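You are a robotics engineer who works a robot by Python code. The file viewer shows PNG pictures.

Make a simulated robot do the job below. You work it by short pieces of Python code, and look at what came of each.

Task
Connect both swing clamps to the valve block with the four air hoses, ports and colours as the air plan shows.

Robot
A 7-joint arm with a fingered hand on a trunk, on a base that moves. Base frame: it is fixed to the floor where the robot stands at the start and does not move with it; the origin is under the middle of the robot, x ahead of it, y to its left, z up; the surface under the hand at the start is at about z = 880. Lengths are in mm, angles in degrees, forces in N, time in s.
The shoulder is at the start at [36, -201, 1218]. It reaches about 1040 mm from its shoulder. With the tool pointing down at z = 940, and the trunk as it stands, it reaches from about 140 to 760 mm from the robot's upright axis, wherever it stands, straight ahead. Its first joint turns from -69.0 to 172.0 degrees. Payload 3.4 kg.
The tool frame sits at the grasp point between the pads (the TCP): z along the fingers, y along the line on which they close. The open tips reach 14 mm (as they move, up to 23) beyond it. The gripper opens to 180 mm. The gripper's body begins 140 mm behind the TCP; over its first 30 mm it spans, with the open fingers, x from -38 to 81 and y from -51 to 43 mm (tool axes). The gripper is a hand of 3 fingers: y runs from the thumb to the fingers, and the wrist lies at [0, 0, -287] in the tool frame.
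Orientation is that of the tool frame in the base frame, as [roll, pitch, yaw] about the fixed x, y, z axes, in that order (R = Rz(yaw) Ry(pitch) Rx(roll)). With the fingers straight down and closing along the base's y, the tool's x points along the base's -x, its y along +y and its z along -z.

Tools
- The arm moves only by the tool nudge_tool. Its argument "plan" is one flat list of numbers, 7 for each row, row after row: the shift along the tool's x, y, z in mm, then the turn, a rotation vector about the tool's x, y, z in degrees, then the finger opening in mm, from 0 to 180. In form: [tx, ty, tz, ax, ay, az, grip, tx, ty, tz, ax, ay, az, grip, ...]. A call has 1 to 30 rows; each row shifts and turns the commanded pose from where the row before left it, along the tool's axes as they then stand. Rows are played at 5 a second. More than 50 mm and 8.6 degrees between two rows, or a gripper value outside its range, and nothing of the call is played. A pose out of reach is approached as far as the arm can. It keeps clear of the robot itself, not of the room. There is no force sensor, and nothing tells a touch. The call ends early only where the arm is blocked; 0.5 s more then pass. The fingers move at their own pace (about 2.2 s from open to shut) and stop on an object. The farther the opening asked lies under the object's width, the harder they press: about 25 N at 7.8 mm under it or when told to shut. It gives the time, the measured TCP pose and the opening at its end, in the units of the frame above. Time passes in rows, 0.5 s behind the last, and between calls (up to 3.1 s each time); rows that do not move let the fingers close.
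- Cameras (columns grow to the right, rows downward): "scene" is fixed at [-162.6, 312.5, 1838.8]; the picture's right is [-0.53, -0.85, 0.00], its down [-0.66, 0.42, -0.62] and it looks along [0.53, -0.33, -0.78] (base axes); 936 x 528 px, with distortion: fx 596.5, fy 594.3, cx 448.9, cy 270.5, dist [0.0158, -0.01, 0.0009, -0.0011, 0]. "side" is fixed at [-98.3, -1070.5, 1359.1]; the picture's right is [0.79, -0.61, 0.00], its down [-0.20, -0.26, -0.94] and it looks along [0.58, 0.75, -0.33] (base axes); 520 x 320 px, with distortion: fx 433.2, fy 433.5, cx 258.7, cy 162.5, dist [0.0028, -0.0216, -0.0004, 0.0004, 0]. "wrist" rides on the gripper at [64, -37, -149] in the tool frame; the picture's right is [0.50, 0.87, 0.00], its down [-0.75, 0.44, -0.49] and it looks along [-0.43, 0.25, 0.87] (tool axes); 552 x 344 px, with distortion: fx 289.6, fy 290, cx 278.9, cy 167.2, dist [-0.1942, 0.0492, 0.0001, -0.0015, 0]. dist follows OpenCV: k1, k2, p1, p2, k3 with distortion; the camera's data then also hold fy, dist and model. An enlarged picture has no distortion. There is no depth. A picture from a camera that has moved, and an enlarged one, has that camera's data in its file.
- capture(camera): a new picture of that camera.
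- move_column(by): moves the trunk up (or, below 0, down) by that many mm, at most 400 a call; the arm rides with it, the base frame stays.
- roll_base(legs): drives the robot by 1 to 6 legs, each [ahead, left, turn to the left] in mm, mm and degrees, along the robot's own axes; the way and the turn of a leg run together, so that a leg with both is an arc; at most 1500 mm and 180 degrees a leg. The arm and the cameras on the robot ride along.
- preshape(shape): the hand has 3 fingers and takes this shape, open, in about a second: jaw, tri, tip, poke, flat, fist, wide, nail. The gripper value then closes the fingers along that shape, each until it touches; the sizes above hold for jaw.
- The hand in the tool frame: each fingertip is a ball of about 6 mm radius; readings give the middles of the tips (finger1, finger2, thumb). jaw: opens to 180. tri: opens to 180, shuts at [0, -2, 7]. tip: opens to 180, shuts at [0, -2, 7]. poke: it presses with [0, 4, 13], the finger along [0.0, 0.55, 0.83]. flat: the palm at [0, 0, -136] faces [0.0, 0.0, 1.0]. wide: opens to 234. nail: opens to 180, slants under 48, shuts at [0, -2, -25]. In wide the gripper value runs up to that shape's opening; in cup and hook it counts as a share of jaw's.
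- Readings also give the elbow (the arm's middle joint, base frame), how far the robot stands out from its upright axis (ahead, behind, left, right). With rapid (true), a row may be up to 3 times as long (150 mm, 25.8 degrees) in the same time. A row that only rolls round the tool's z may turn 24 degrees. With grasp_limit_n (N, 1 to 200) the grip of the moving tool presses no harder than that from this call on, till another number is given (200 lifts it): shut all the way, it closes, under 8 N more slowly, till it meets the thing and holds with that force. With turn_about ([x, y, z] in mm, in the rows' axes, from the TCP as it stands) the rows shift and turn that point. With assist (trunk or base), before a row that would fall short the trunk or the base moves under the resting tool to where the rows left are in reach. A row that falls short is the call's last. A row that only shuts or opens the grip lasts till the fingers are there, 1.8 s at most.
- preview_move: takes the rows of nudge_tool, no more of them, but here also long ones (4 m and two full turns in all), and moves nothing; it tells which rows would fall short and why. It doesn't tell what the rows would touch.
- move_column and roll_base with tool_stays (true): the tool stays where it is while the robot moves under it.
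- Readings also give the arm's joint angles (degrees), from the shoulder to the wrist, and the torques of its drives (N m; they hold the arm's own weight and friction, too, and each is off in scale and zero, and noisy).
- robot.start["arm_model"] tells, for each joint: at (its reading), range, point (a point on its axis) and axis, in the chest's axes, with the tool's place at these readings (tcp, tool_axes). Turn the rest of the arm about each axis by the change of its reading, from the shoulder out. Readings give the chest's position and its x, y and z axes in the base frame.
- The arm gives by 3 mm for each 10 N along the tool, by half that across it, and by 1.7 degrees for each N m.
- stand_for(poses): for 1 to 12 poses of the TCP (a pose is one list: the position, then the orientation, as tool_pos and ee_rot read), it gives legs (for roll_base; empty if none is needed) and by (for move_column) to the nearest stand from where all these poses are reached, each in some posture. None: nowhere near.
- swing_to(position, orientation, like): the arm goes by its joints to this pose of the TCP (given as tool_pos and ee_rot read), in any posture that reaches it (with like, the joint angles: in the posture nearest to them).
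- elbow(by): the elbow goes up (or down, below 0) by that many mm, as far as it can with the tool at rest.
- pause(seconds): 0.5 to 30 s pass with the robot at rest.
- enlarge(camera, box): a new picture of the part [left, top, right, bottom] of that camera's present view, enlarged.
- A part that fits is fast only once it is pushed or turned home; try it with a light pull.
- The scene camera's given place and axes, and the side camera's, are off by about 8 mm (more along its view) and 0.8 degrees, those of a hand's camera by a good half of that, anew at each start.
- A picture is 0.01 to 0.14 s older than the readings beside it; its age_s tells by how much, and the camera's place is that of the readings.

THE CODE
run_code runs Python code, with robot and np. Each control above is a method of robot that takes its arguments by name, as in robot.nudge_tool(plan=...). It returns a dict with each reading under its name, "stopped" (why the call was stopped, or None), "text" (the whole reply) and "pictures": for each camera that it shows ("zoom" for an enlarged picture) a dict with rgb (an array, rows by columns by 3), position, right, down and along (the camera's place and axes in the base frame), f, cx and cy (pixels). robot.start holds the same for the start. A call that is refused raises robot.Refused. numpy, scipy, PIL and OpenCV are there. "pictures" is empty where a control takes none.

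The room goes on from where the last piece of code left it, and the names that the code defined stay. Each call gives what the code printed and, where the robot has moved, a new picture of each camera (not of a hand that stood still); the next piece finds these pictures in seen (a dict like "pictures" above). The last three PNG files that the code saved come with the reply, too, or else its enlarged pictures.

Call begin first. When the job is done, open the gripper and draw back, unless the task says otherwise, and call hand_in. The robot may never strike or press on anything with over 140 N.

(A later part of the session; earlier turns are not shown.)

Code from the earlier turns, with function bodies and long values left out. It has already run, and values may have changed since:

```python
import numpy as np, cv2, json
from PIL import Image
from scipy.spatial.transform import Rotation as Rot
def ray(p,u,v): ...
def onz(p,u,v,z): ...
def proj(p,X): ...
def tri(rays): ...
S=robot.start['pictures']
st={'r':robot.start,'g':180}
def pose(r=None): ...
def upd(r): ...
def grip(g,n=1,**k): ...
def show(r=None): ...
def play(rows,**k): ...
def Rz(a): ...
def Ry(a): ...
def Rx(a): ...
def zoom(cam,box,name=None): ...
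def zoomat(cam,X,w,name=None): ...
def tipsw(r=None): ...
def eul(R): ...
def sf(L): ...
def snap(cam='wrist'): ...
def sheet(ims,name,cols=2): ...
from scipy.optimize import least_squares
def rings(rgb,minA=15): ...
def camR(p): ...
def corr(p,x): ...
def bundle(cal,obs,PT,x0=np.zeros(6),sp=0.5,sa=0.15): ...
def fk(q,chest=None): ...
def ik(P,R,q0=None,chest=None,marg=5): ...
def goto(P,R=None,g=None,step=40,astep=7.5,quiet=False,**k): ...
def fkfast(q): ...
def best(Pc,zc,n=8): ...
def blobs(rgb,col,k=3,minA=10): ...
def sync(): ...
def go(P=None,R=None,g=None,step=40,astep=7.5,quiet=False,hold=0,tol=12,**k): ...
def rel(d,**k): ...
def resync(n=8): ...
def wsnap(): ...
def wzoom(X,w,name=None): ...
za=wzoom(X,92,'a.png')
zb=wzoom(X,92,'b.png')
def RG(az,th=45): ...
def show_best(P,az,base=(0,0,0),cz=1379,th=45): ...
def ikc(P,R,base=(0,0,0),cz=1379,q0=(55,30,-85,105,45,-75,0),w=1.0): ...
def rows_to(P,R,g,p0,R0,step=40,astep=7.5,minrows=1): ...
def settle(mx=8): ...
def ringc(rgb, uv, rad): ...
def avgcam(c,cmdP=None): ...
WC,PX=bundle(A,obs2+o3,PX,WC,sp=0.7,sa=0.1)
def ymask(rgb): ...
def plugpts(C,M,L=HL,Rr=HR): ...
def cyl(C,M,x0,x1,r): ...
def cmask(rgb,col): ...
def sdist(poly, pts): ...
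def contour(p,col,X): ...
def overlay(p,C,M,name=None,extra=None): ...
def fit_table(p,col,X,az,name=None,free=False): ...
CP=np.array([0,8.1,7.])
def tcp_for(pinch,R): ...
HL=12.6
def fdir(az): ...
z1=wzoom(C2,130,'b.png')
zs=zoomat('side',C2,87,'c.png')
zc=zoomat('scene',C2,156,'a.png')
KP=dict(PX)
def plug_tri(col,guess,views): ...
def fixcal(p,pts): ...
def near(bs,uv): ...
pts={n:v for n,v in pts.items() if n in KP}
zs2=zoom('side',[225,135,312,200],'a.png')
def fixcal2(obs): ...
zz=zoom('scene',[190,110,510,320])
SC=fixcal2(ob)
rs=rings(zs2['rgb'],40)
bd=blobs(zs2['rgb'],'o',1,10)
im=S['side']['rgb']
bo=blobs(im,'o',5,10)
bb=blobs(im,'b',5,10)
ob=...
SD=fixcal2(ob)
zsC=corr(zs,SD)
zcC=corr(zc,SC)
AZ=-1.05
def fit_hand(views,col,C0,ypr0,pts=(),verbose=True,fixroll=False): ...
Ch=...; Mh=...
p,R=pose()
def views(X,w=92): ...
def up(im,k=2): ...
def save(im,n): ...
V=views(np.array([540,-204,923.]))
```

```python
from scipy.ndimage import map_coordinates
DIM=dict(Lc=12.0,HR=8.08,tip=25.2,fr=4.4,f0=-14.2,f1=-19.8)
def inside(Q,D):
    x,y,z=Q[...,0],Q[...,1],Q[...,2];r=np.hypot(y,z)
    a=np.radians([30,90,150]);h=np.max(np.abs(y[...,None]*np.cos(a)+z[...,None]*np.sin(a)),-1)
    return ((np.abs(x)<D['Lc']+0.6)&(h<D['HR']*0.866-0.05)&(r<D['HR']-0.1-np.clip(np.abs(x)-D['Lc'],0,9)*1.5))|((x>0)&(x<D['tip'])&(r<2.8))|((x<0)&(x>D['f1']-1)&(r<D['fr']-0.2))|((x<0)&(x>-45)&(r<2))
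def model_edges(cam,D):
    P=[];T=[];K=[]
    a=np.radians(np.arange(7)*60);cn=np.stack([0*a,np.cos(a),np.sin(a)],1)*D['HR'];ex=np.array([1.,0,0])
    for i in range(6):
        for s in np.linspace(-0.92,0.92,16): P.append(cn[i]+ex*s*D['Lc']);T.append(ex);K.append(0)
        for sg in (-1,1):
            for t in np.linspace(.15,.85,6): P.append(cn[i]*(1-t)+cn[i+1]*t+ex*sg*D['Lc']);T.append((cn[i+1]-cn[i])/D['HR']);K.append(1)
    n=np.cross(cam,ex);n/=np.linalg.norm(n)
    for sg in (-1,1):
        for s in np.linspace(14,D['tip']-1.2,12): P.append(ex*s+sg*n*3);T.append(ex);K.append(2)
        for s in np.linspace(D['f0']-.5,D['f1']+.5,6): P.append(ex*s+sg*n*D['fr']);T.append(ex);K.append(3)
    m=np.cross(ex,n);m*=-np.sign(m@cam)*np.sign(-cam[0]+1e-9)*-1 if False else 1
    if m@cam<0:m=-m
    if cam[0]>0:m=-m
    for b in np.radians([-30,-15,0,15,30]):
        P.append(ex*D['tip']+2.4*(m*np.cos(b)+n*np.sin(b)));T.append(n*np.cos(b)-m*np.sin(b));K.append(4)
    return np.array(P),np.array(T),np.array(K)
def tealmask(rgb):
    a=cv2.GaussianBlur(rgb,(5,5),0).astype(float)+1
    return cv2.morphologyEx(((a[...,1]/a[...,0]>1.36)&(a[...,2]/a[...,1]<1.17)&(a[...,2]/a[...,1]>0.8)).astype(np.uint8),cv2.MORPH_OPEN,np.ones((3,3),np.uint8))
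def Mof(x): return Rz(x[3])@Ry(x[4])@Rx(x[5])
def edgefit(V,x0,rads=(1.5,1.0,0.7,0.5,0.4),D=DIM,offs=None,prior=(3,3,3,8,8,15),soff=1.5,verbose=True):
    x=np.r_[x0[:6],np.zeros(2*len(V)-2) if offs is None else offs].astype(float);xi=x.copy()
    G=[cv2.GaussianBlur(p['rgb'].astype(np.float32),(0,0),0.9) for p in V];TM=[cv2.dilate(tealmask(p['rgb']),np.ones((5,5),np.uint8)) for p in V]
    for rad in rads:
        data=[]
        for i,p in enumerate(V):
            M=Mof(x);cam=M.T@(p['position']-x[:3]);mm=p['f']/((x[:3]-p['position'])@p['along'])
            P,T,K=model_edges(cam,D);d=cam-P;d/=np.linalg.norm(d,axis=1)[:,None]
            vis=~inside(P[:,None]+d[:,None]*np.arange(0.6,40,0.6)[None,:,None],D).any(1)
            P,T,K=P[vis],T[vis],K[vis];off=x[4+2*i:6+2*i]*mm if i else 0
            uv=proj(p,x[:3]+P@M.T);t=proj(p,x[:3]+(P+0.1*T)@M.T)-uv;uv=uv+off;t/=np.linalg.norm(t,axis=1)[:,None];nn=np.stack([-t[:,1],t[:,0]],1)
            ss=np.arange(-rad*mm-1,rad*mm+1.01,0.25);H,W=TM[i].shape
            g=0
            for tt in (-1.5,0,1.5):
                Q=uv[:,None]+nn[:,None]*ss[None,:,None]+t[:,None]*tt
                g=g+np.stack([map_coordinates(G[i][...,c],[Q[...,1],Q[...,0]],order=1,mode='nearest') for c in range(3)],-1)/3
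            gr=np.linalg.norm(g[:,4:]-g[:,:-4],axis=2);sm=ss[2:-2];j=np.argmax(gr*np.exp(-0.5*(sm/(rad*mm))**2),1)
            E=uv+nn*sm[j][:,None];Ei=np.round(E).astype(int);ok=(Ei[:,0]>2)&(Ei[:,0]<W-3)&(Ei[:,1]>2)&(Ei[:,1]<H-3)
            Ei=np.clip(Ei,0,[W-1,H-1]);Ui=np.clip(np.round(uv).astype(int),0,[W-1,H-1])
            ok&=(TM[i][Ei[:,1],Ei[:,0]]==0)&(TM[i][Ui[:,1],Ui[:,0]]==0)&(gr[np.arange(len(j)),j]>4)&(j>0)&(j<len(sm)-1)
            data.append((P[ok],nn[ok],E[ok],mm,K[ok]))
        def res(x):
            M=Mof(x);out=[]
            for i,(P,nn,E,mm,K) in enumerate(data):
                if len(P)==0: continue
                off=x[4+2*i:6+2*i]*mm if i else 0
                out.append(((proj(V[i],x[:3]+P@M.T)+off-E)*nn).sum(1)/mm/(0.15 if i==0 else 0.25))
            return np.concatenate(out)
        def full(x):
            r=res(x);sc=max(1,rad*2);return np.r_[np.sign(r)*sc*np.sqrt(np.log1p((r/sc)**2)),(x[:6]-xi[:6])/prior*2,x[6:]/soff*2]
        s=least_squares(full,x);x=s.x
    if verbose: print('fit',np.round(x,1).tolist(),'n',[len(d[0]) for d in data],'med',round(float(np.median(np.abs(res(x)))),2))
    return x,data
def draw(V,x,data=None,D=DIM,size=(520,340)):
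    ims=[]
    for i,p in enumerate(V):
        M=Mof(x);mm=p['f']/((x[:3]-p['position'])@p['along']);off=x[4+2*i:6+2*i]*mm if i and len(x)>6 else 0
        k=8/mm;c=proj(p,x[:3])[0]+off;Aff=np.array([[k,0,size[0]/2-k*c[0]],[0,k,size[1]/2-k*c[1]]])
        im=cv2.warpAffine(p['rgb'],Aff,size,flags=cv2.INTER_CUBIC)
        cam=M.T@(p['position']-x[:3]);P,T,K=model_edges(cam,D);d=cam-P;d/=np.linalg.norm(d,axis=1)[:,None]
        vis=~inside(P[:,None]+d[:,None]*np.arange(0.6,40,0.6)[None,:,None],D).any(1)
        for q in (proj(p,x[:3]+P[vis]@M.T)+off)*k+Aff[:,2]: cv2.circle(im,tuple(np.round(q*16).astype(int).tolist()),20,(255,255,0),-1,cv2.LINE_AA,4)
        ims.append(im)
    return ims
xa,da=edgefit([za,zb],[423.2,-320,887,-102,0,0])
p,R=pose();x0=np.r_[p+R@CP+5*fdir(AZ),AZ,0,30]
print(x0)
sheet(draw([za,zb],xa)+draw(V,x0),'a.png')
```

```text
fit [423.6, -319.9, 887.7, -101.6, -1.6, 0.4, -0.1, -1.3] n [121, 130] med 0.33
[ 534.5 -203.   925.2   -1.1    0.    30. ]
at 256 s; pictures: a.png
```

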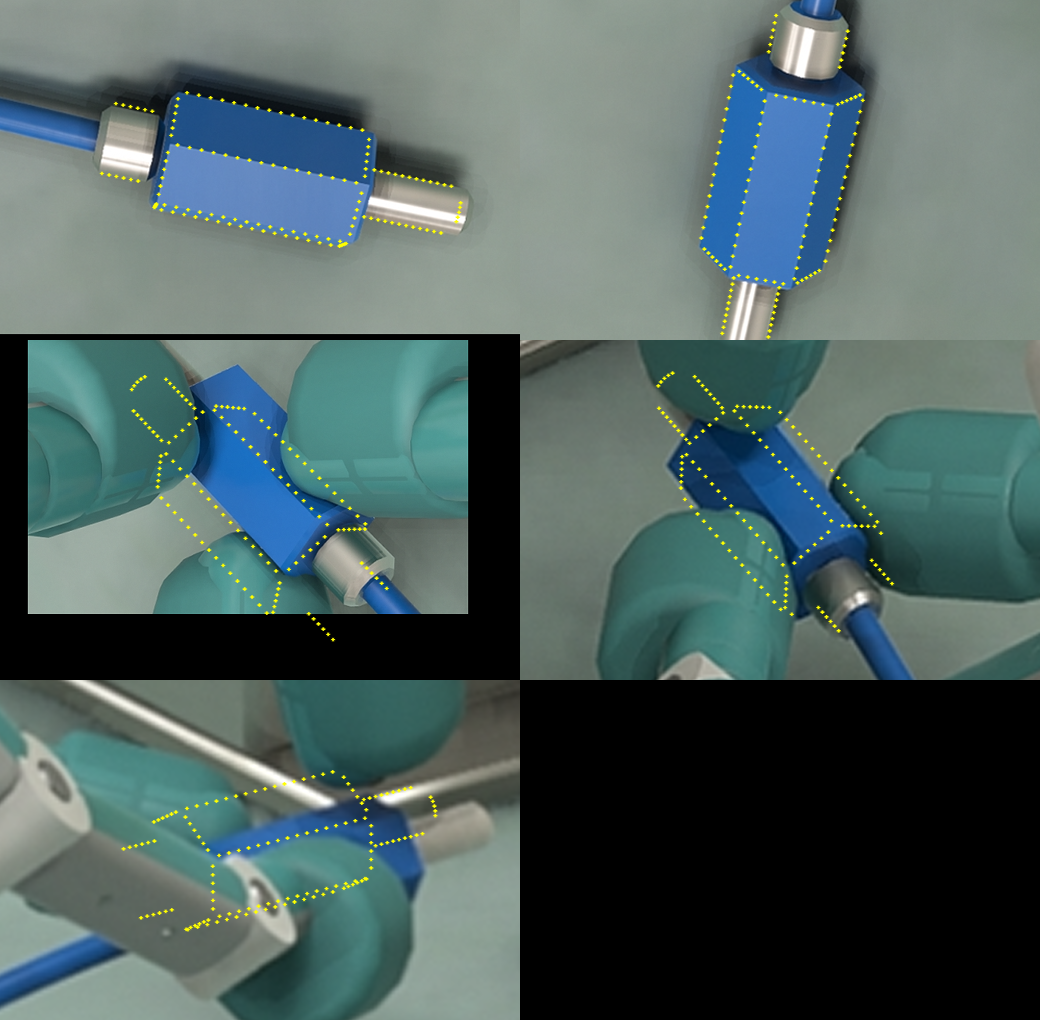

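```python
DIM['tip']=26.0
def cnr(k,sg): a=np.radians(60*k);return np.array([sg*12,8.08*np.cos(a),8.08*np.sin(a)])
def ptfit(V,x0,pts):
    def res(x):
        out=[]
        for i,Q,uv in pts:
            p=V[i];mm=p['f']/((x[:3]-p['position'])@p['along']);off=x[4+2*i:6+2*i]*mm if i else 0
            out.append((proj(p,x[:3]+Mof(x)@np.array(Q,float))[0]+off-uv)/mm/0.3)
        return np.r_[np.concatenate(out),x[6:]/1.0,(x[:6]-x0[:6])/[5,5,5,10,10,30]]
    s=least_squares(res,np.r_[x0[:6],np.zeros(2*len(V)-2)]);print('ptfit',s.x,(s.fun[:2*len(pts)]*.3).round(1));return s.x
# roll 30: corner 1 is on top, 2 upper right, 3 lower right
x1=ptfit(V,x0,[(0,cnr(2,-1),(360.5,226)),(0,cnr(1,-1),(318,290)),(0,cnr(3,1),(263,34)),(0,cnr(2,1),(205,63)),(0,[-21,0,0],(438,312)),(2,[26,0,0],(301,145)),(1,[-21,0,0],(450,267))])
x2,dd=edgefit(V,x1,rads=(1.0,0.7,0.5,0.4),offs=x1[6:])
sheet(draw(V,x2),'a.png')
def tipof(x): return x[:3]+Mof(x)[:,0]*DIM['tip']
print('tip',tipof(x2),'in tool',R.T@(x2[:3]-p))
```

```text
ptfit [ 538.8 -205.7  921.6   -3.7   -5.    -2.1   -0.2   -0.8    1.3    0.7] [ 0.   0.  -0.1 -0.3  0.2 -0.1 -0.1  0.2 -0.   0.  -0.1 -0.1  0.   0.1]
fit [539.7, -205.1, 920.8, -3.1, -4.3, -0.6, 0.3, 0.6, 0.7, -0.1] n [60, 54, 67] med 0.26
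tip [ 565.6 -206.5  922.7] in tool [ 2.   4.  17.4]
at 256 s; pictures: a.png
```

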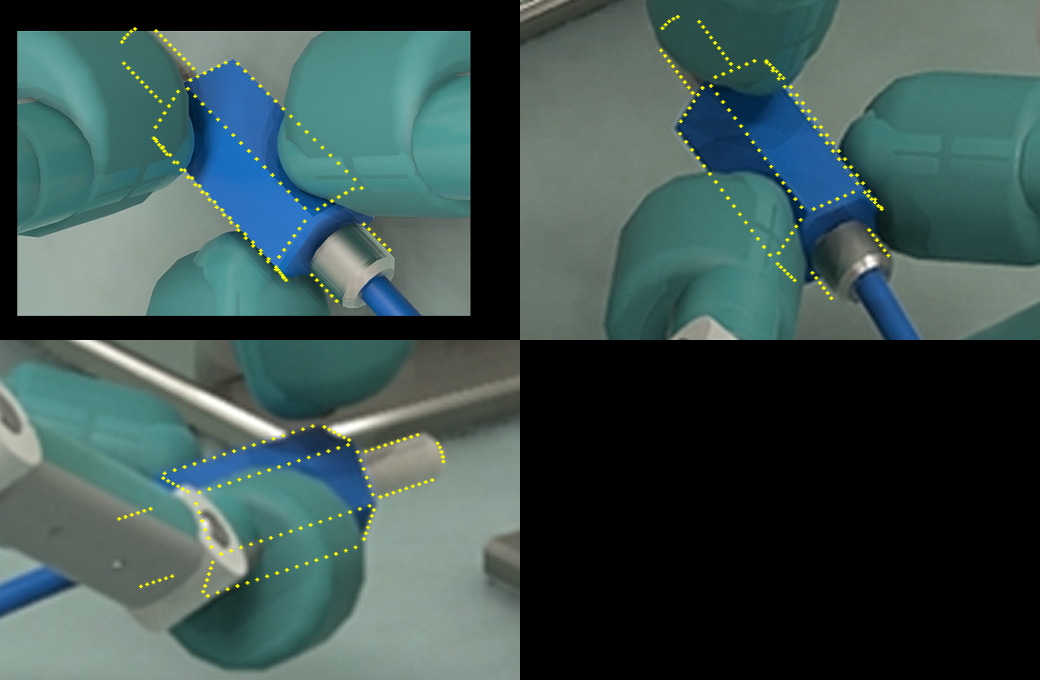

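```python
PORTS=['AL','AF','V1','V2','V3','V4','BL','BF']
def hole(p,X,maxd=4):
    # pixel centre of a port's black hole near X, or None when hidden or partly hidden
    mm=p['f']/((X-p['position'])@p['along'])
    if mm<0: return None
    uv=proj(p,X)[0];r=int(12*mm)+2;H,W=p['rgb'].shape[:2]
    x0,y0,x1,y1=max(0,int(uv[0])-r),max(0,int(uv[1])-r),min(W,int(uv[0])+r),min(H,int(uv[1])+r)
    if x1-x0<6 or y1-y0<6: return None
    k=max(1,int(np.ceil(6/mm)));a=cv2.resize(p['rgb'][y0:y1,x0:x1],None,fx=k,fy=k,interpolation=cv2.INTER_CUBIC).astype(float)
    m=((a.max(2)<78)&(a[...,2]-a[...,0]<28)).astype(np.uint8);n,l,s,c=cv2.connectedComponentsWithStats(m)
    d=X-p['position'];ex=np.pi*9*(mm*k)**2*abs(d[0])/np.linalg.norm(d);best=None
    for i in range(1,n):
        q=(c[i]+.5)/k-.5+[x0,y0]
        if not(0.55<s[i,4]/ex<1.35) or np.linalg.norm(q-uv)>maxd*mm: continue
        mi=(l==i).astype(np.uint8);kk=lambda t:cv2.getStructuringElement(cv2.MORPH_ELLIPSE,(int(t*mm*k)*2+1,)*2)
        ring=(cv2.dilate(mi,kk(1.9))-cv2.dilate(mi,kk(1.1)))>0
        if ((a[...,2]-a[...,0]>45)&(a[...,2]>a[...,1]*1.1))[ring].mean()<0.85: continue
        best=q
    return best
def shiftcam(p,d):
    q=dict(p);q['position']=p['position']+d;return q
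def tie(pics,target,verbose=True):
    # camera shift that makes the seen ports fall on the map
    rows=[];rhs=[];used=[]
    for p in pics:
        for n in PORTS:
            dist=np.linalg.norm(PX[n]-PX[target])
            if dist>110: continue
            q=hole(p,PX[n])
            if q is None: continue
            o,d=ray(p,*q);Mp=np.eye(3)-np.outer(d,d);w=(1 if n==target else 0.35)*(0.5 if 'dist' in p else 1)/0.2
            rows.append(Mp*w);rhs.append(Mp@(PX[n]-o)*w);used.append(n)
    A_=np.vstack(rows+[np.eye(3)/1.2]);b_=np.concatenate(rhs+[np.zeros(3)])
    return np.linalg.lstsq(A_,b_,rcond=None)[0],used
TIE={}
def measure(target,name='a.png',guess=None,rads=(1.5,1.0,0.7,0.5,0.4),use=(0,1,2)):
    P,R=st['cmd'];C=P+R@st['inC'];M=R@st['inM']
    x0=np.r_[C,Rot.from_matrix(M).as_euler('ZYX',degrees=True)] if guess is None else guess
    w0=wsnap();V=[wzoom(x0[:3],100)];d,u=tie([w0,wzoom(PX[target],100)],target);V[0]=shiftcam(V[0],d);info=[(d.round(1).tolist(),u)]
    for cam,cc,w in (('scene',SC,156),('side',SD,87)):
        z=corr(zoomat(cam,(x0[:3]+PX[target])/2,w),cc);d,u=tie([z],target)
        if (cam,target) not in TIE or target in u: TIE[cam,target]=d
        V.append(shiftcam(z,TIE[cam,target]));info.append((TIE[cam,target].round(1).tolist(),u))
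    print(info)
    st['V']=V;Vu=[V[i] for i in use]
    x,dd=edgefit(Vu,x0,rads=rads,soff=0.4)
    ims=draw(Vu,x,size=(520,400));sheet(ims,name)
    st['inC']=R.T@(x[:3]-P);st['inM']=R.T@Mof(x);st['x']=x
    e=Rz(-AZ)@(tipof(x)-PX[target]);print('tip-port (along,left,up)',e,'yaw err',round(x[3]-AZ,1),'nose down',round(x[4],1),'inC',st['inC'])
    return x
def place(target,along,left=0,upz=0,rot=True,**k):
    # put the pin's tip at this offset from the port's mouth, with the plug square to it
    P,R=st['cmd'];ax=R@st['inM'][:,0];f=fdir(AZ)
    if rot:
        c=np.cross(ax,f);R=Rot.from_rotvec(c/max(np.linalg.norm(c),1e-9)*np.arcsin(np.linalg.norm(c))).as_matrix()@R
    tip=PX[target]+Rz(AZ)@[along,left,upz]
    k.setdefault('step',6);k.setdefault('astep',2)
    return go(tip-R@(st['inC']+st['inM'][:,0]*DIM['tip']),R,**k)
P,R=st['cmd'];st['inC']=R.T@(x2[:3]-P);st['inM']=R.T@Mof(x2)
measure('BL','b.png')
place('BL',-12);settle();x=measure('BL')
```

```text
[([0.2, 0.7, 0.5], ['BL', 'BF']), ([0.0, 0.0, 0.0], []), ([-0.1, 0.2, 0.2], ['BL', 'BF'])]
fit [539.4, -204.3, 921.1, -3.4, -4.2, -0.5, 0.5, 0.2, 0.8, 0.1] n [63, 53, 68] med 0.33
tip-port (along,left,up) [-35.4  -1.6   3.2] yaw err -2.3 nose down -4.2 inC [ 0.1  4.2 16.4]
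at [ 556.3 -204.8  934.3] err [ 1.1 -0.5 -0.7] [-0.1 -0.2  0. ] q [   7.   34.  -19.  115.   16.  -70. -150.] gap 11.4
  rest 1 [ 556.4 -204.8  934.3] err [ 1.2 -0.5 -0.7] [-0.1 -0.2  0. ] tq [12.72, 8.88, 5.87, 7.5, -1.03, 0.51, -0.02]
[([-0.2, -0.1, -0.2], ['BF']), ([0.0, 0.0, 0.0], []), ([-0.1, 0.2, 0.3], ['BL', 'BF'])]
fit [563.6, -205.1, 919.2, -2.1, -1.2, -2.1, -0.4, 0.1, 0.1, -0.6] n [56, 48, 58] med 0.37
tip-port (along,left,up) [-11.2  -1.3  -0.1] yaw err -1.0 nose down -1.2 inC [ 1.1  4.  17.5]
at 262 s; pictures: scene, wrist, side, b.png, a.png
```

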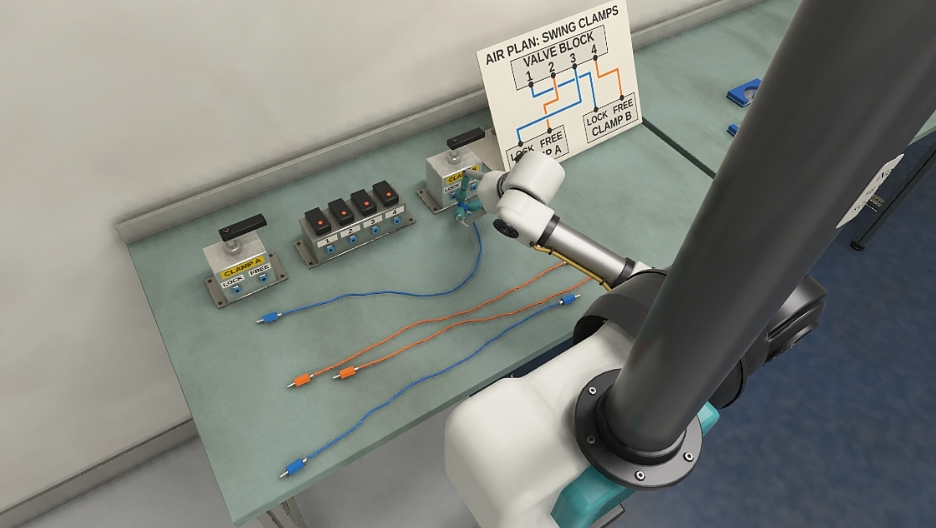

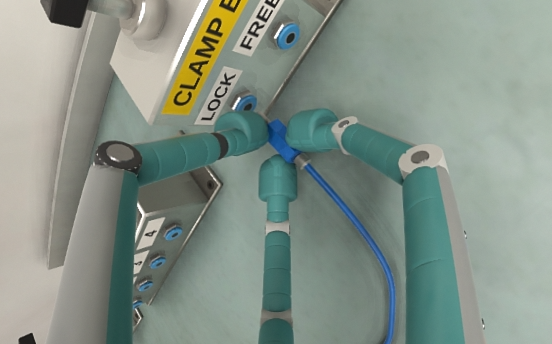

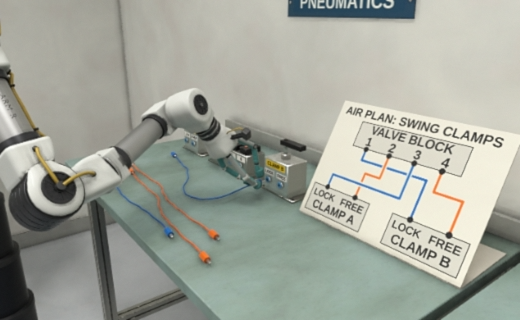

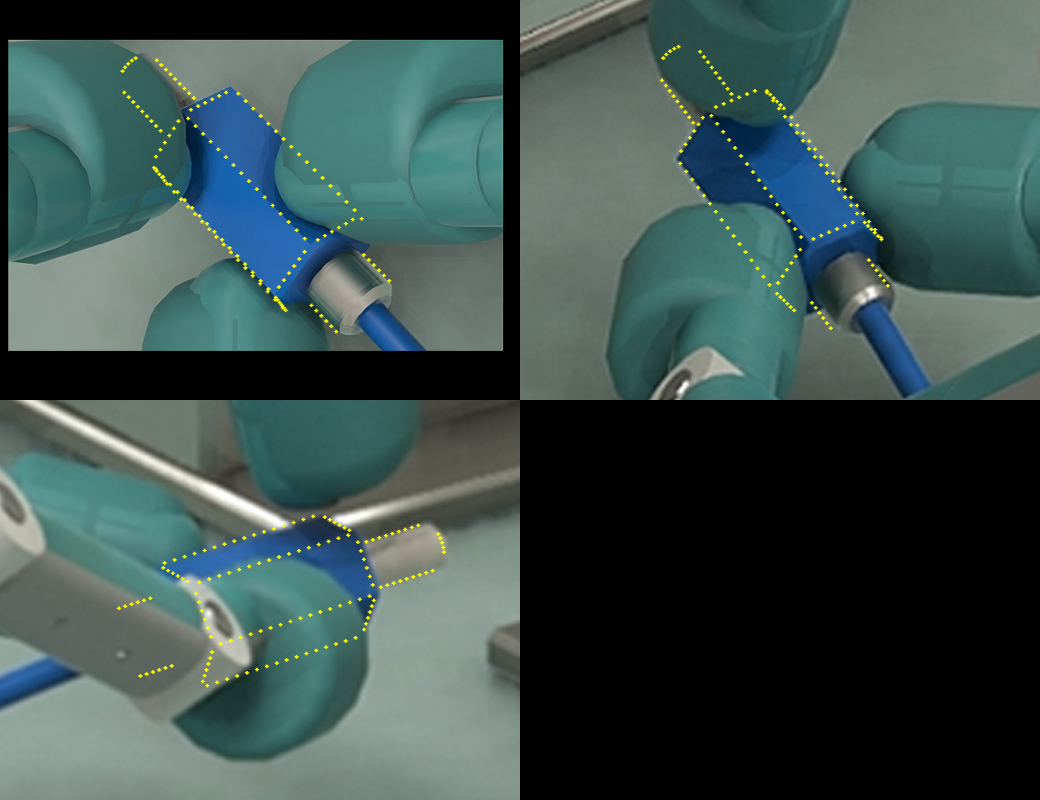

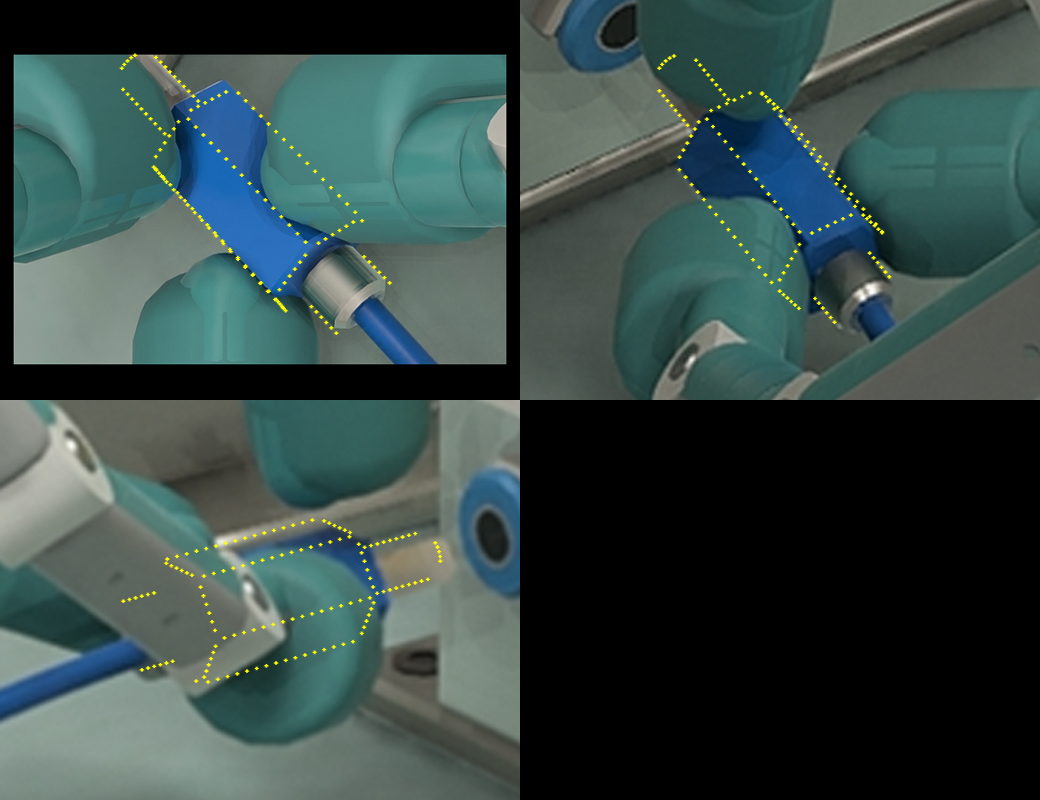

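```python
show()
V=st['V']
cands=[]
for d in [(2,0,-1.5),(2,1,-2),(3,0,-2),(1.5,0,-1)]:
    xx,dd=edgefit(V,np.r_[x[:3]+d,x[3:6]],rads=(1.0,0.7,0.5,0.4),soff=0.4);cands.append((sum(len(a[0]) for a in dd),xx))
x=max(cands,key=lambda c:c[0])[1];sheet(draw(V,x,size=(520,400)),'a.png');print(Rz(-AZ)@(tipof(x)-PX['BL']))
save(up(V[0]['rgb']),'b.png');save(up(V[2]['rgb']),'c.png')
```

```text
t 261.8 pos [556.4, -204.8, 934.3] rot [-139.0, 0.0, -88.7] gap 11.3 tips [[10.1, 6.5, 6.6], [-10.4, 6.0, 7.9], [0.0, -13.0, 6.9]] q [6.6, 34.3, -19.3, 114.7, 16.1, -69.6, -150.5]
fit [566.0, -204.8, 918.3, -2.3, -1.7, -2.0, 0.3, -0.1, 0.2, 0.2] n [56, 48, 59] med 0.22
fit [565.2, -204.7, 918.2, -2.6, -2.3, -1.7, 0.4, 0.1, 0.7, 0.0] n [55, 56, 60] med 0.26
fit [566.1, -204.7, 918.2, -2.4, -1.9, -1.8, 0.3, -0.2, 0.1, 0.2] n [57, 49, 61] med 0.23
fit [565.7, -204.8, 918.4, -2.3, -1.6, -2.1, 0.4, 0.1, 0.2, 0.1] n [56, 49, 62] med 0.21
[-9.6 -1.1 -0.6]
at 262 s; pictures: a.png, b.png, c.png
```

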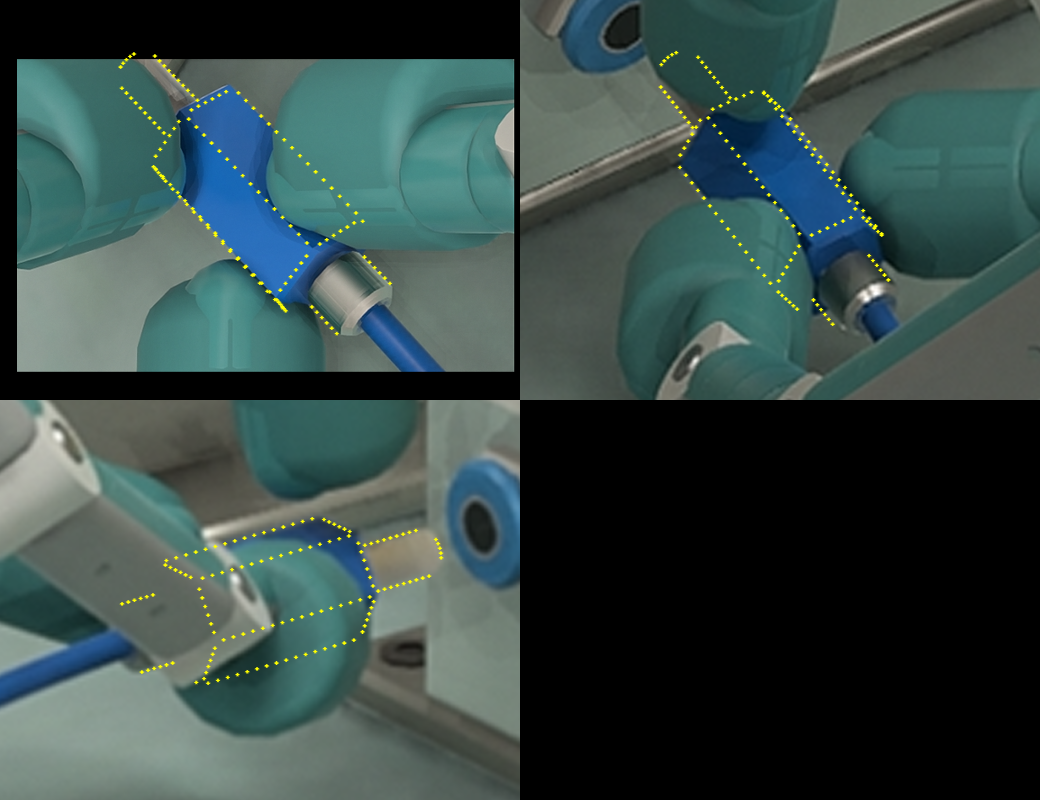

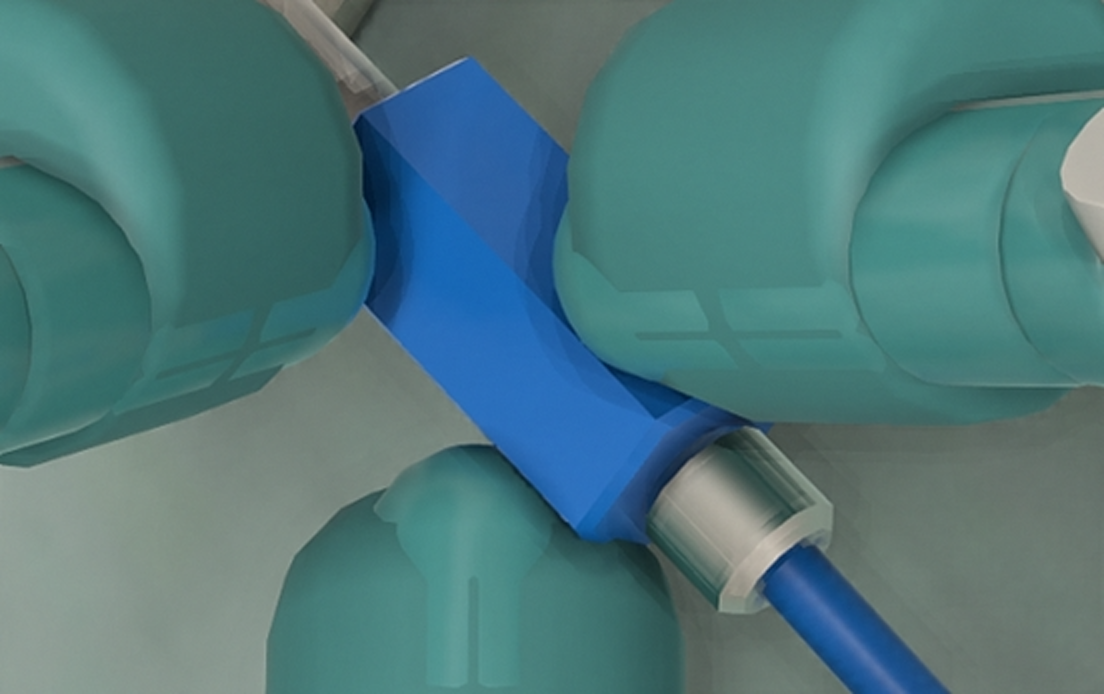

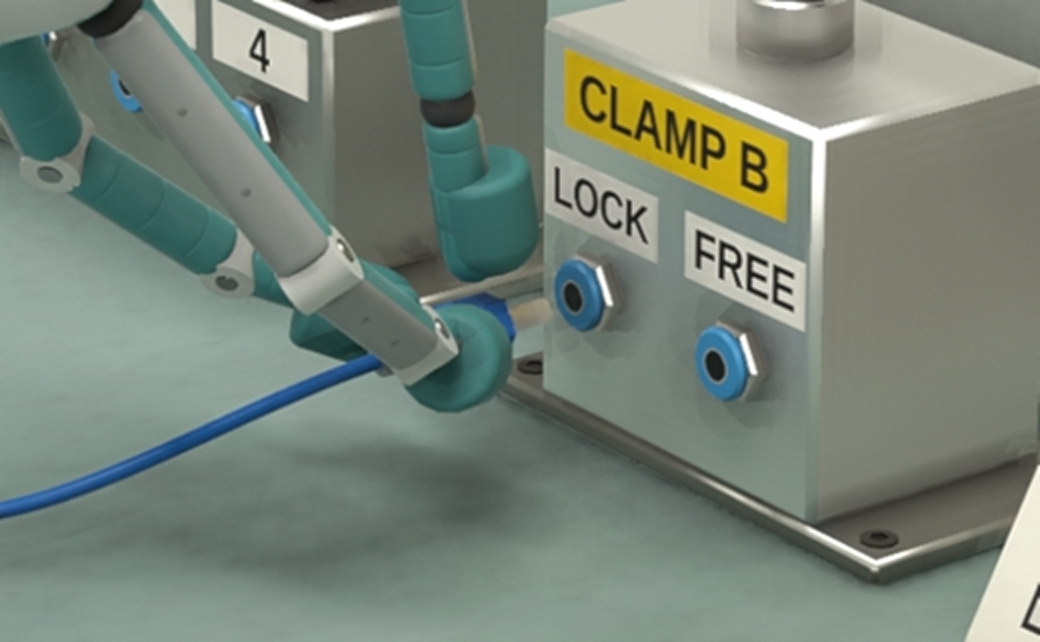

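```python
x=np.mean([c[1] for c in cands],0)
P,R=st['cmd'];st['inC']=R.T@(x[:3]-P);st['inM']=R.T@Mof(x)
place('BL',-3,upz=0.3,rot=False,hold=1);show();x=measure('BL')
save(up(st['V'][2]['rgb']),'c.png')
```

```text
at [ 562.2 -203.6  935.4] err [ 0.9 -0.3 -0.6] [-0.1 -0.2  0. ] q [   8.   34.  -20.  114.   16.  -70. -150.] gap 12.6
t 262.9 pos [562.2, -203.6, 935.4] rot [-139.0, 0.0, -88.7] gap 12.6 tips [[10.1, 6.5, 6.6], [-9.5, 7.0, 7.5], [0.0, -13.0, 6.9]] q [7.7, 34.1, -19.8, 114.0, 16.3, -69.8, -150.5]
[([0.4, -0.0, 0.3], ['BF']), ([0.0, 0.0, 0.0], []), ([-0.1, 0.2, 0.3], ['BF'])]
fit [570.0, -203.8, 919.6, 1.5, -0.3, -2.5, 0.2, 0.1, 0.7, -0.2] n [57, 40, 51] med 0.51
tip-port (along,left,up) [-4.8  1.7 -0.1] yaw err 2.5 nose down -0.3 inC [ 0.7  4.1 18.1]
at 263 s; pictures: scene, wrist, side, a.png, c.png
```

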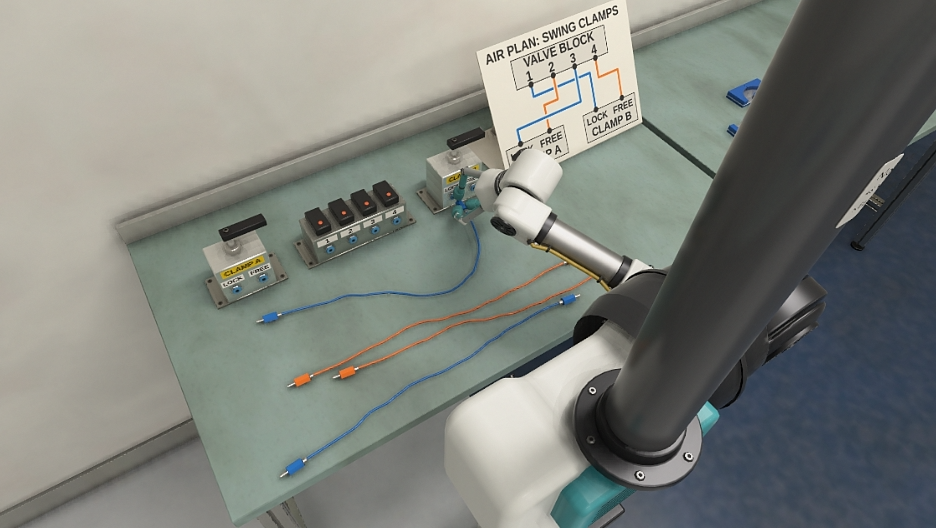

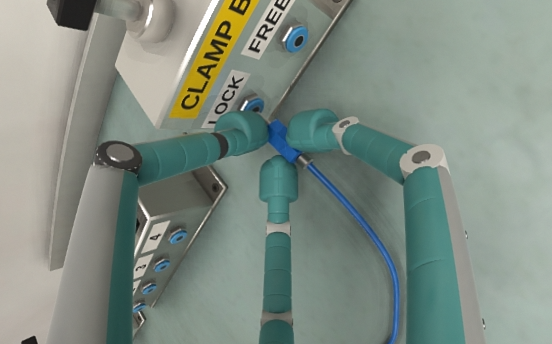

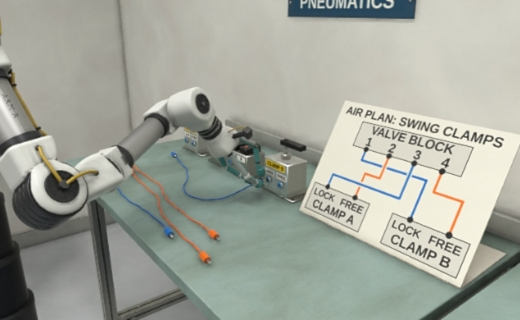

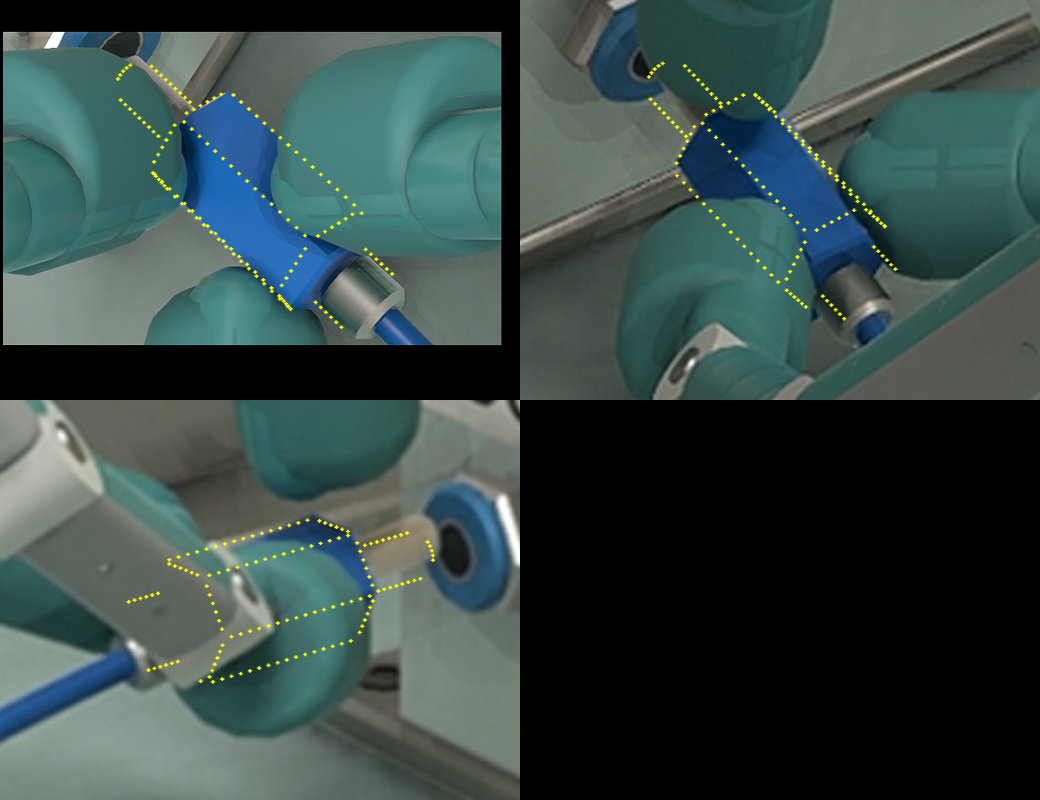

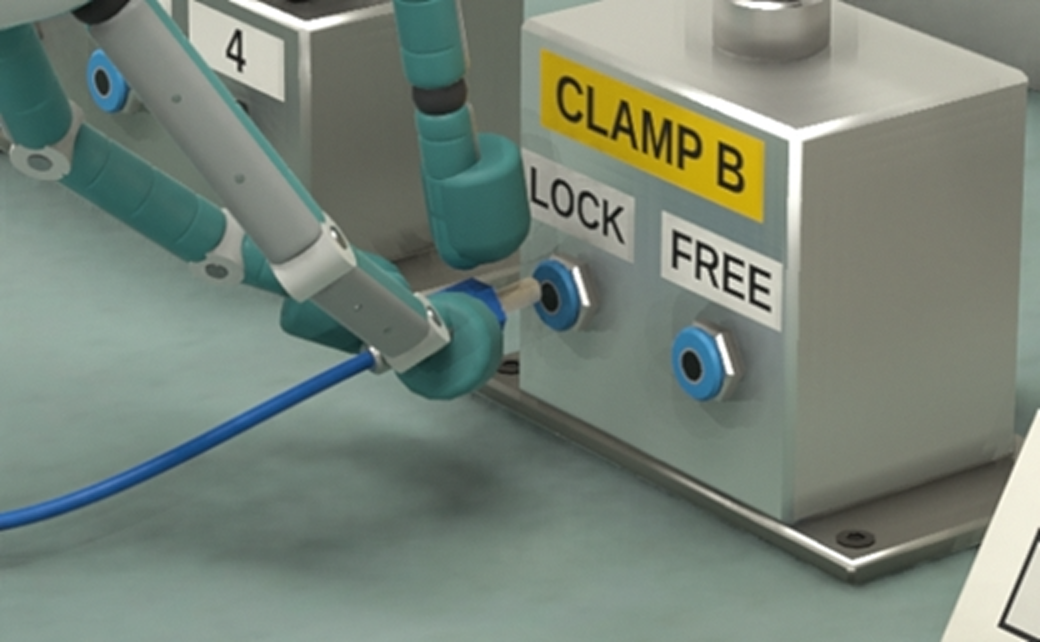

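```python
def multifit(V,x0,n=10,sd=(1.5,0.7,1.5,2,5,4),seed=0):
    rg=np.random.default_rng(seed);out=[]
    for i in range(n):
        xs=x0[:6]+(rg.normal(size=6)*sd if i else 0)
        try: xx,dd=edgefit(V,xs,rads=(1.3,0.8,0.5,0.35),soff=0.4,prior=(5,5,5,15,15,25),verbose=False)
        except Exception as e: continue
        M=Mof(xx);sc=0
        for j,(P,nn,E,mm,K) in enumerate(dd):
            if len(P)==0: continue
            off=xx[4+2*j:6+2*j]*mm if j else 0
            r=((proj(V[j],xx[:3]+P@M.T)+off-E)*nn).sum(1)/mm/(0.1 if j==0 else 0.2)
            sc+=(np.exp(-r**2/2)*np.where(K==0,1,1.5)).sum()
        out.append((sc-((xx[6:]/0.4)**2).sum(),xx))
    out.sort(key=lambda o:-o[0])
    for sc,xx in out[:3]: print(' ',round(sc),np.round(xx,1).tolist())
    return out[0][1]
import time;t=time.time()
V=st['V'];x=multifit(V,np.array([570,-204,919,-1,-8,-2.]));print(time.time()-t)
sheet(draw(V,x,size=(520,400)),'a.png');print(Rz(-AZ)@(tipof(x)-PX['BL']))
```

```text
179 [570.4, -203.2, 918.9, -2.7, -10.0, -0.4, 0.6, 0.4, 0.6, 0.1]
  170 [570.2, -203.4, 919.1, -1.9, -8.8, -1.4, 0.5, 0.3, 0.6, 0.0]
  168 [570.2, -203.5, 919.1, -1.7, -8.7, -1.9, 0.5, 0.3, 0.6, -0.1]
2.50036883354187
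[-4.8  0.4  3.5]
at 263 s; pictures: a.png
```

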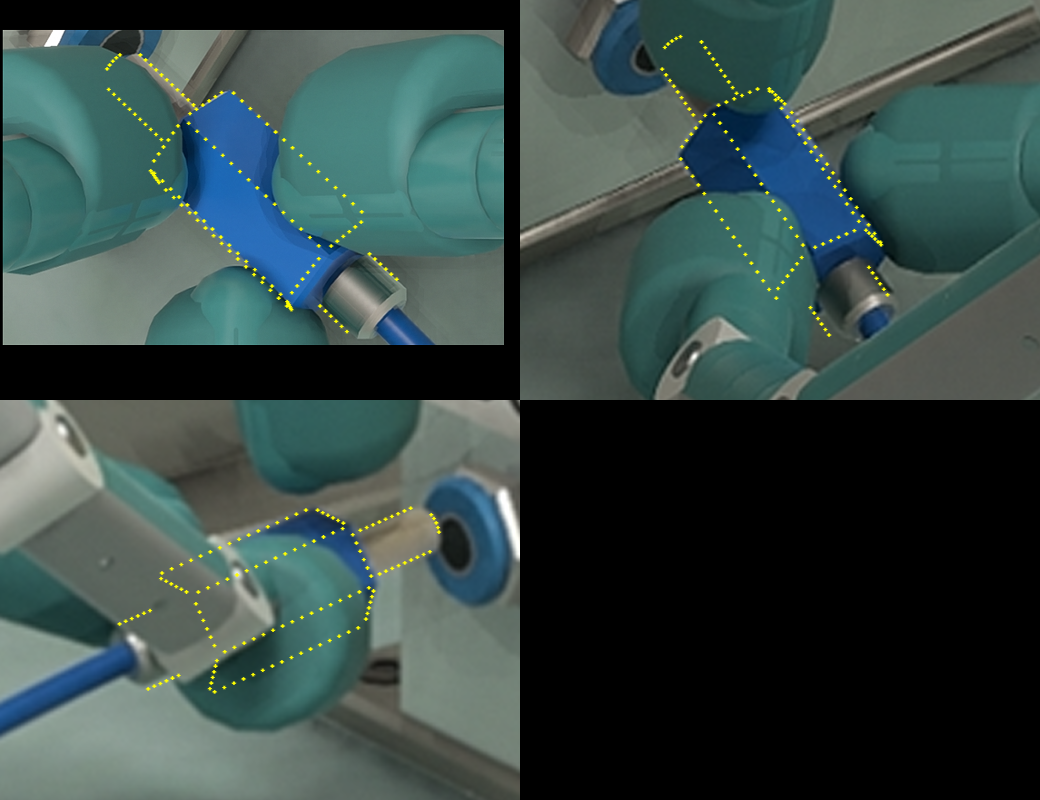

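```python
P,R=st['cmd']
go(P+[-30,0,-15],step=8,quiet=True)
go(P+[-50,0,-29],step=8,hold=1);show()
zw=wzoom(st['cmd'][0]+R@st['inC'],130,'a.png');zoomat('side',st['cmd'][0],87,'b.png');
```

```text
at [ 512.  -203.2  906.1] err [ 0.7  0.1 -0.9] [-0.1 -0.2  0. ] q [  -2.   35.  -18.  119.   12.  -66. -149.] gap 13.4
t 267.0 pos [512.0, -203.2, 906.1] rot [-139.0, 0.0, -88.7] gap 13.4 tips [[11.1, 7.6, 7.1], [-11.9, 5.6, 7.1], [0.0, -13.0, 6.9]] q [-1.9, 35.0, -18.1, 118.6, 12.4, -66.2, -148.7]
at 267 s; pictures: scene, wrist, side, a.png, b.png
```

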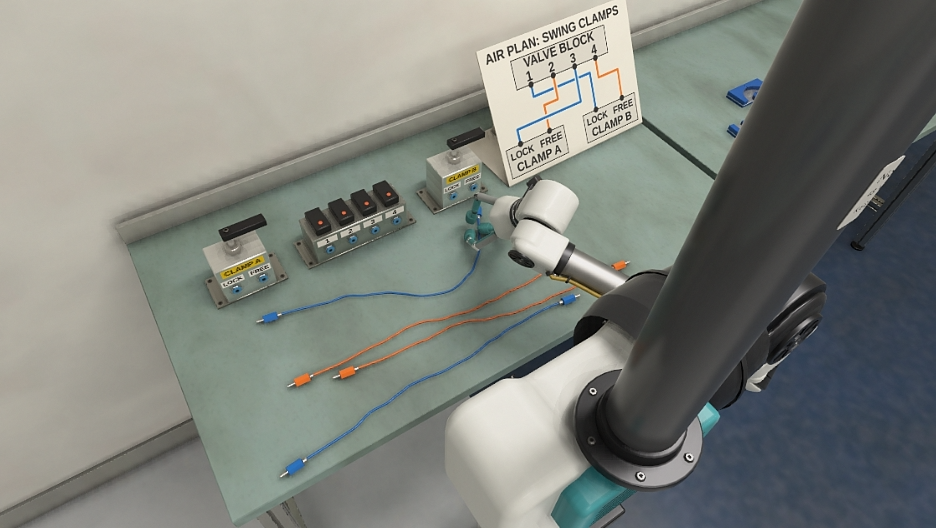

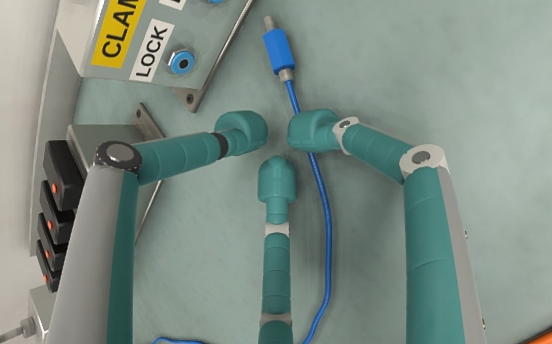

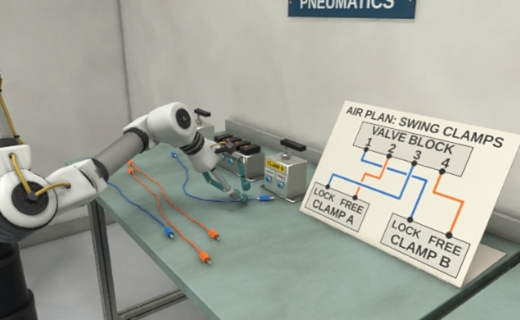

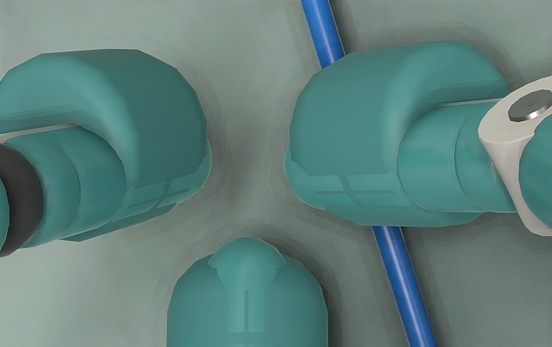

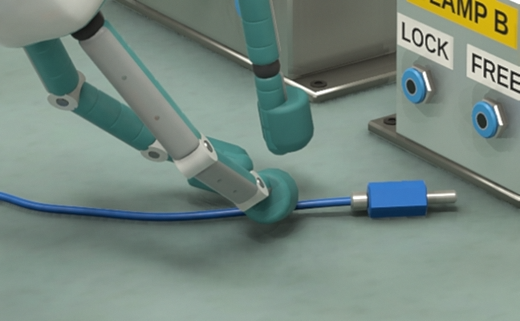

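```python
rel([0,0,35],step=10,quiet=True)
C=onz(corr(seen['wrist'],WC),278,51,887);print(C)
az=-35
go(tcp_for(C+[0,0,45]-10*fdir(az),RG(az)),RG(az),36,step=15,astep=4);settle()
z1=wzoom(C,130);C,az=fit_table(z1,'b',C,az,'a.png');print(st['r']['elbow'])
```

```text
[ 561.5 -243.7  887. ]
at [ 554.2 -237.7  941.8] err [ 0.2  0.7 -0.9] [ 0.   0.2 -0.1] q [  11.   18.  -21.  106.  -17.  -85. -124.] gap 36.1
  rest 1 [ 554.2 -237.6  941.7] err [ 0.2  0.8 -1. ] [ 0.1  0.2 -0.1] tq [14.18, 3.57, 3.49, 8.02, -1.12, 0.35, 0.0]
plug [562.1, -243.54, -32.25] med res 0.36 348
[59.7, -210.9, 1021.7]
at 275 s; pictures: scene, wrist, side, a.png
```

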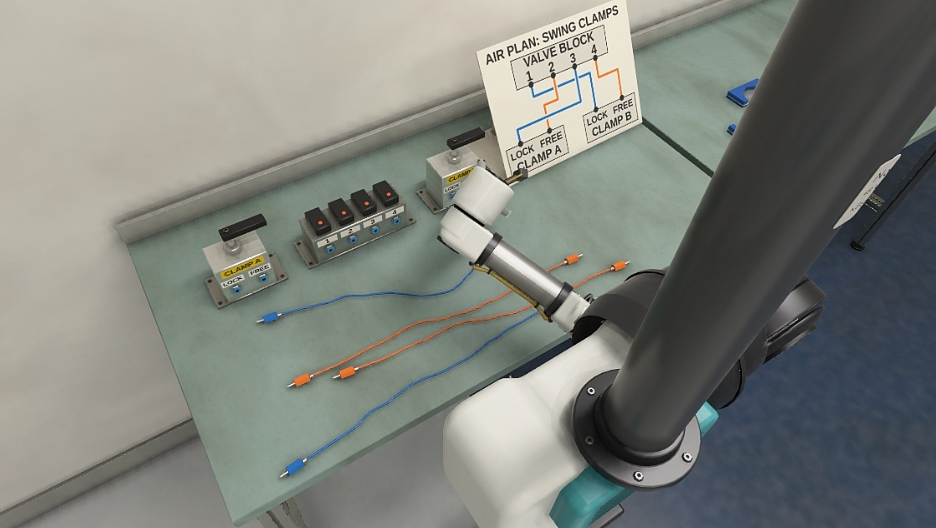

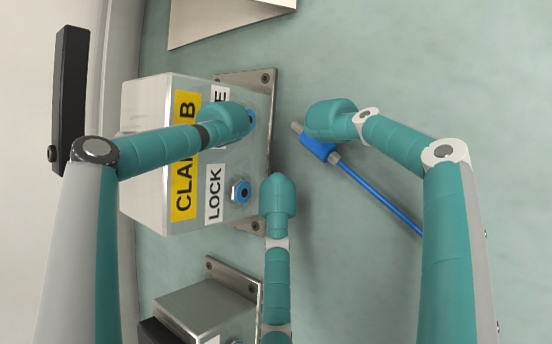

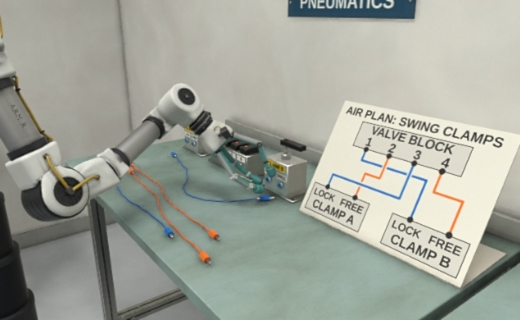

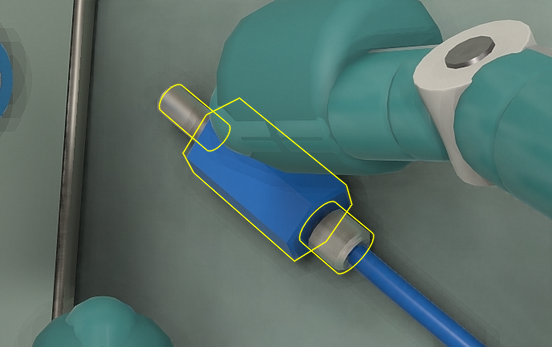

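```python
pin=C-1*fdir(az)
go(tcp_for(pin+[0,0,14],RG(az)),RG(az),29,step=8);settle()
z1=wzoom(C,110);xe,_=edgefit([z1],np.r_[C,az,0,0],prior=(3,3,0.1,8,0.2,0.5))
C=xe[:3];az=xe[3];pin=C-1*fdir(az)
go(tcp_for(pin+[0,0,6],RG(az)),RG(az),step=4,hold=2)
t0=np.array(st['r']['joint torques'])
for dz in np.arange(5,-1,-0.75):
    r=go(tcp_for(pin+[0,0,dz],RG(az)),quiet=True);dt=np.array(r['joint torques'])-t0
    print(dz,np.round(dt,2).tolist(),tipsw()[:2,2])
    if np.hypot(dt[4],dt[5])>0.35: break
z1=wzoom(C,110);xe,_=edgefit([z1],xe,prior=(3,3,0.1,8,0.2,0.5));save(up(z1['rgb']),'a.png');zs=zoomat('side',C,87);save(up(zs['rgb']),'b.png')
```

```text
at [ 562.2 -244.4  911.2] err [ 0.3 -1.  -0.5] [-0.1  0.3 -0. ] q [   9.   19.  -21.  103.  -16.  -78. -124.] gap 29.5
  rest 1 [ 562.  -244.3  911.3] err [ 0.1 -0.9 -0.4] [-0.1  0.3 -0. ] tq [13.93, 4.24, 3.62, 8.28, -1.13, 0.35, 0.0]
fit [561.6, -243.6, 887.0, -31.8, -0.0, -0.2] n [115] med 0.22
at [ 561.6 -244.3  901.7] err [ 0.2 -0.8 -2. ] [-0.   0.1  0.1] q [   9.   20.  -21.  102.  -15.  -77. -124.] gap 29.5
5.0 [-0.24, -0.05, -0.04, -0.56, 0.05, 0.16, 0.05] [889.3 889.7]
4.25 [0.53, -1.06, -0.31, -0.46, -0.11, 0.15, 0.03] [887.6 887.9]
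3.5 [-0.26, 0.03, -0.28, -0.53, -0.07, 0.16, 0.05] [887.4 887.7]
2.75 [-0.43, -1.15, -0.53, -0.47, -0.09, 0.14, 0.04] [887.3 887.6]
2.0 [-1.06, -0.27, -0.31, -0.35, 0.04, 0.04, 0.05] [887.1 887.5]
1.25 [-0.91, -1.16, -0.58, -1.28, 0.61, -0.07, -0.04] [888.3 887.5]
fit [562.3, -242.5, 887.0, -31.8, -0.0, -0.3] n [113] med 0.29
at 285 s; pictures: scene, wrist, side, a.png, b.png
```

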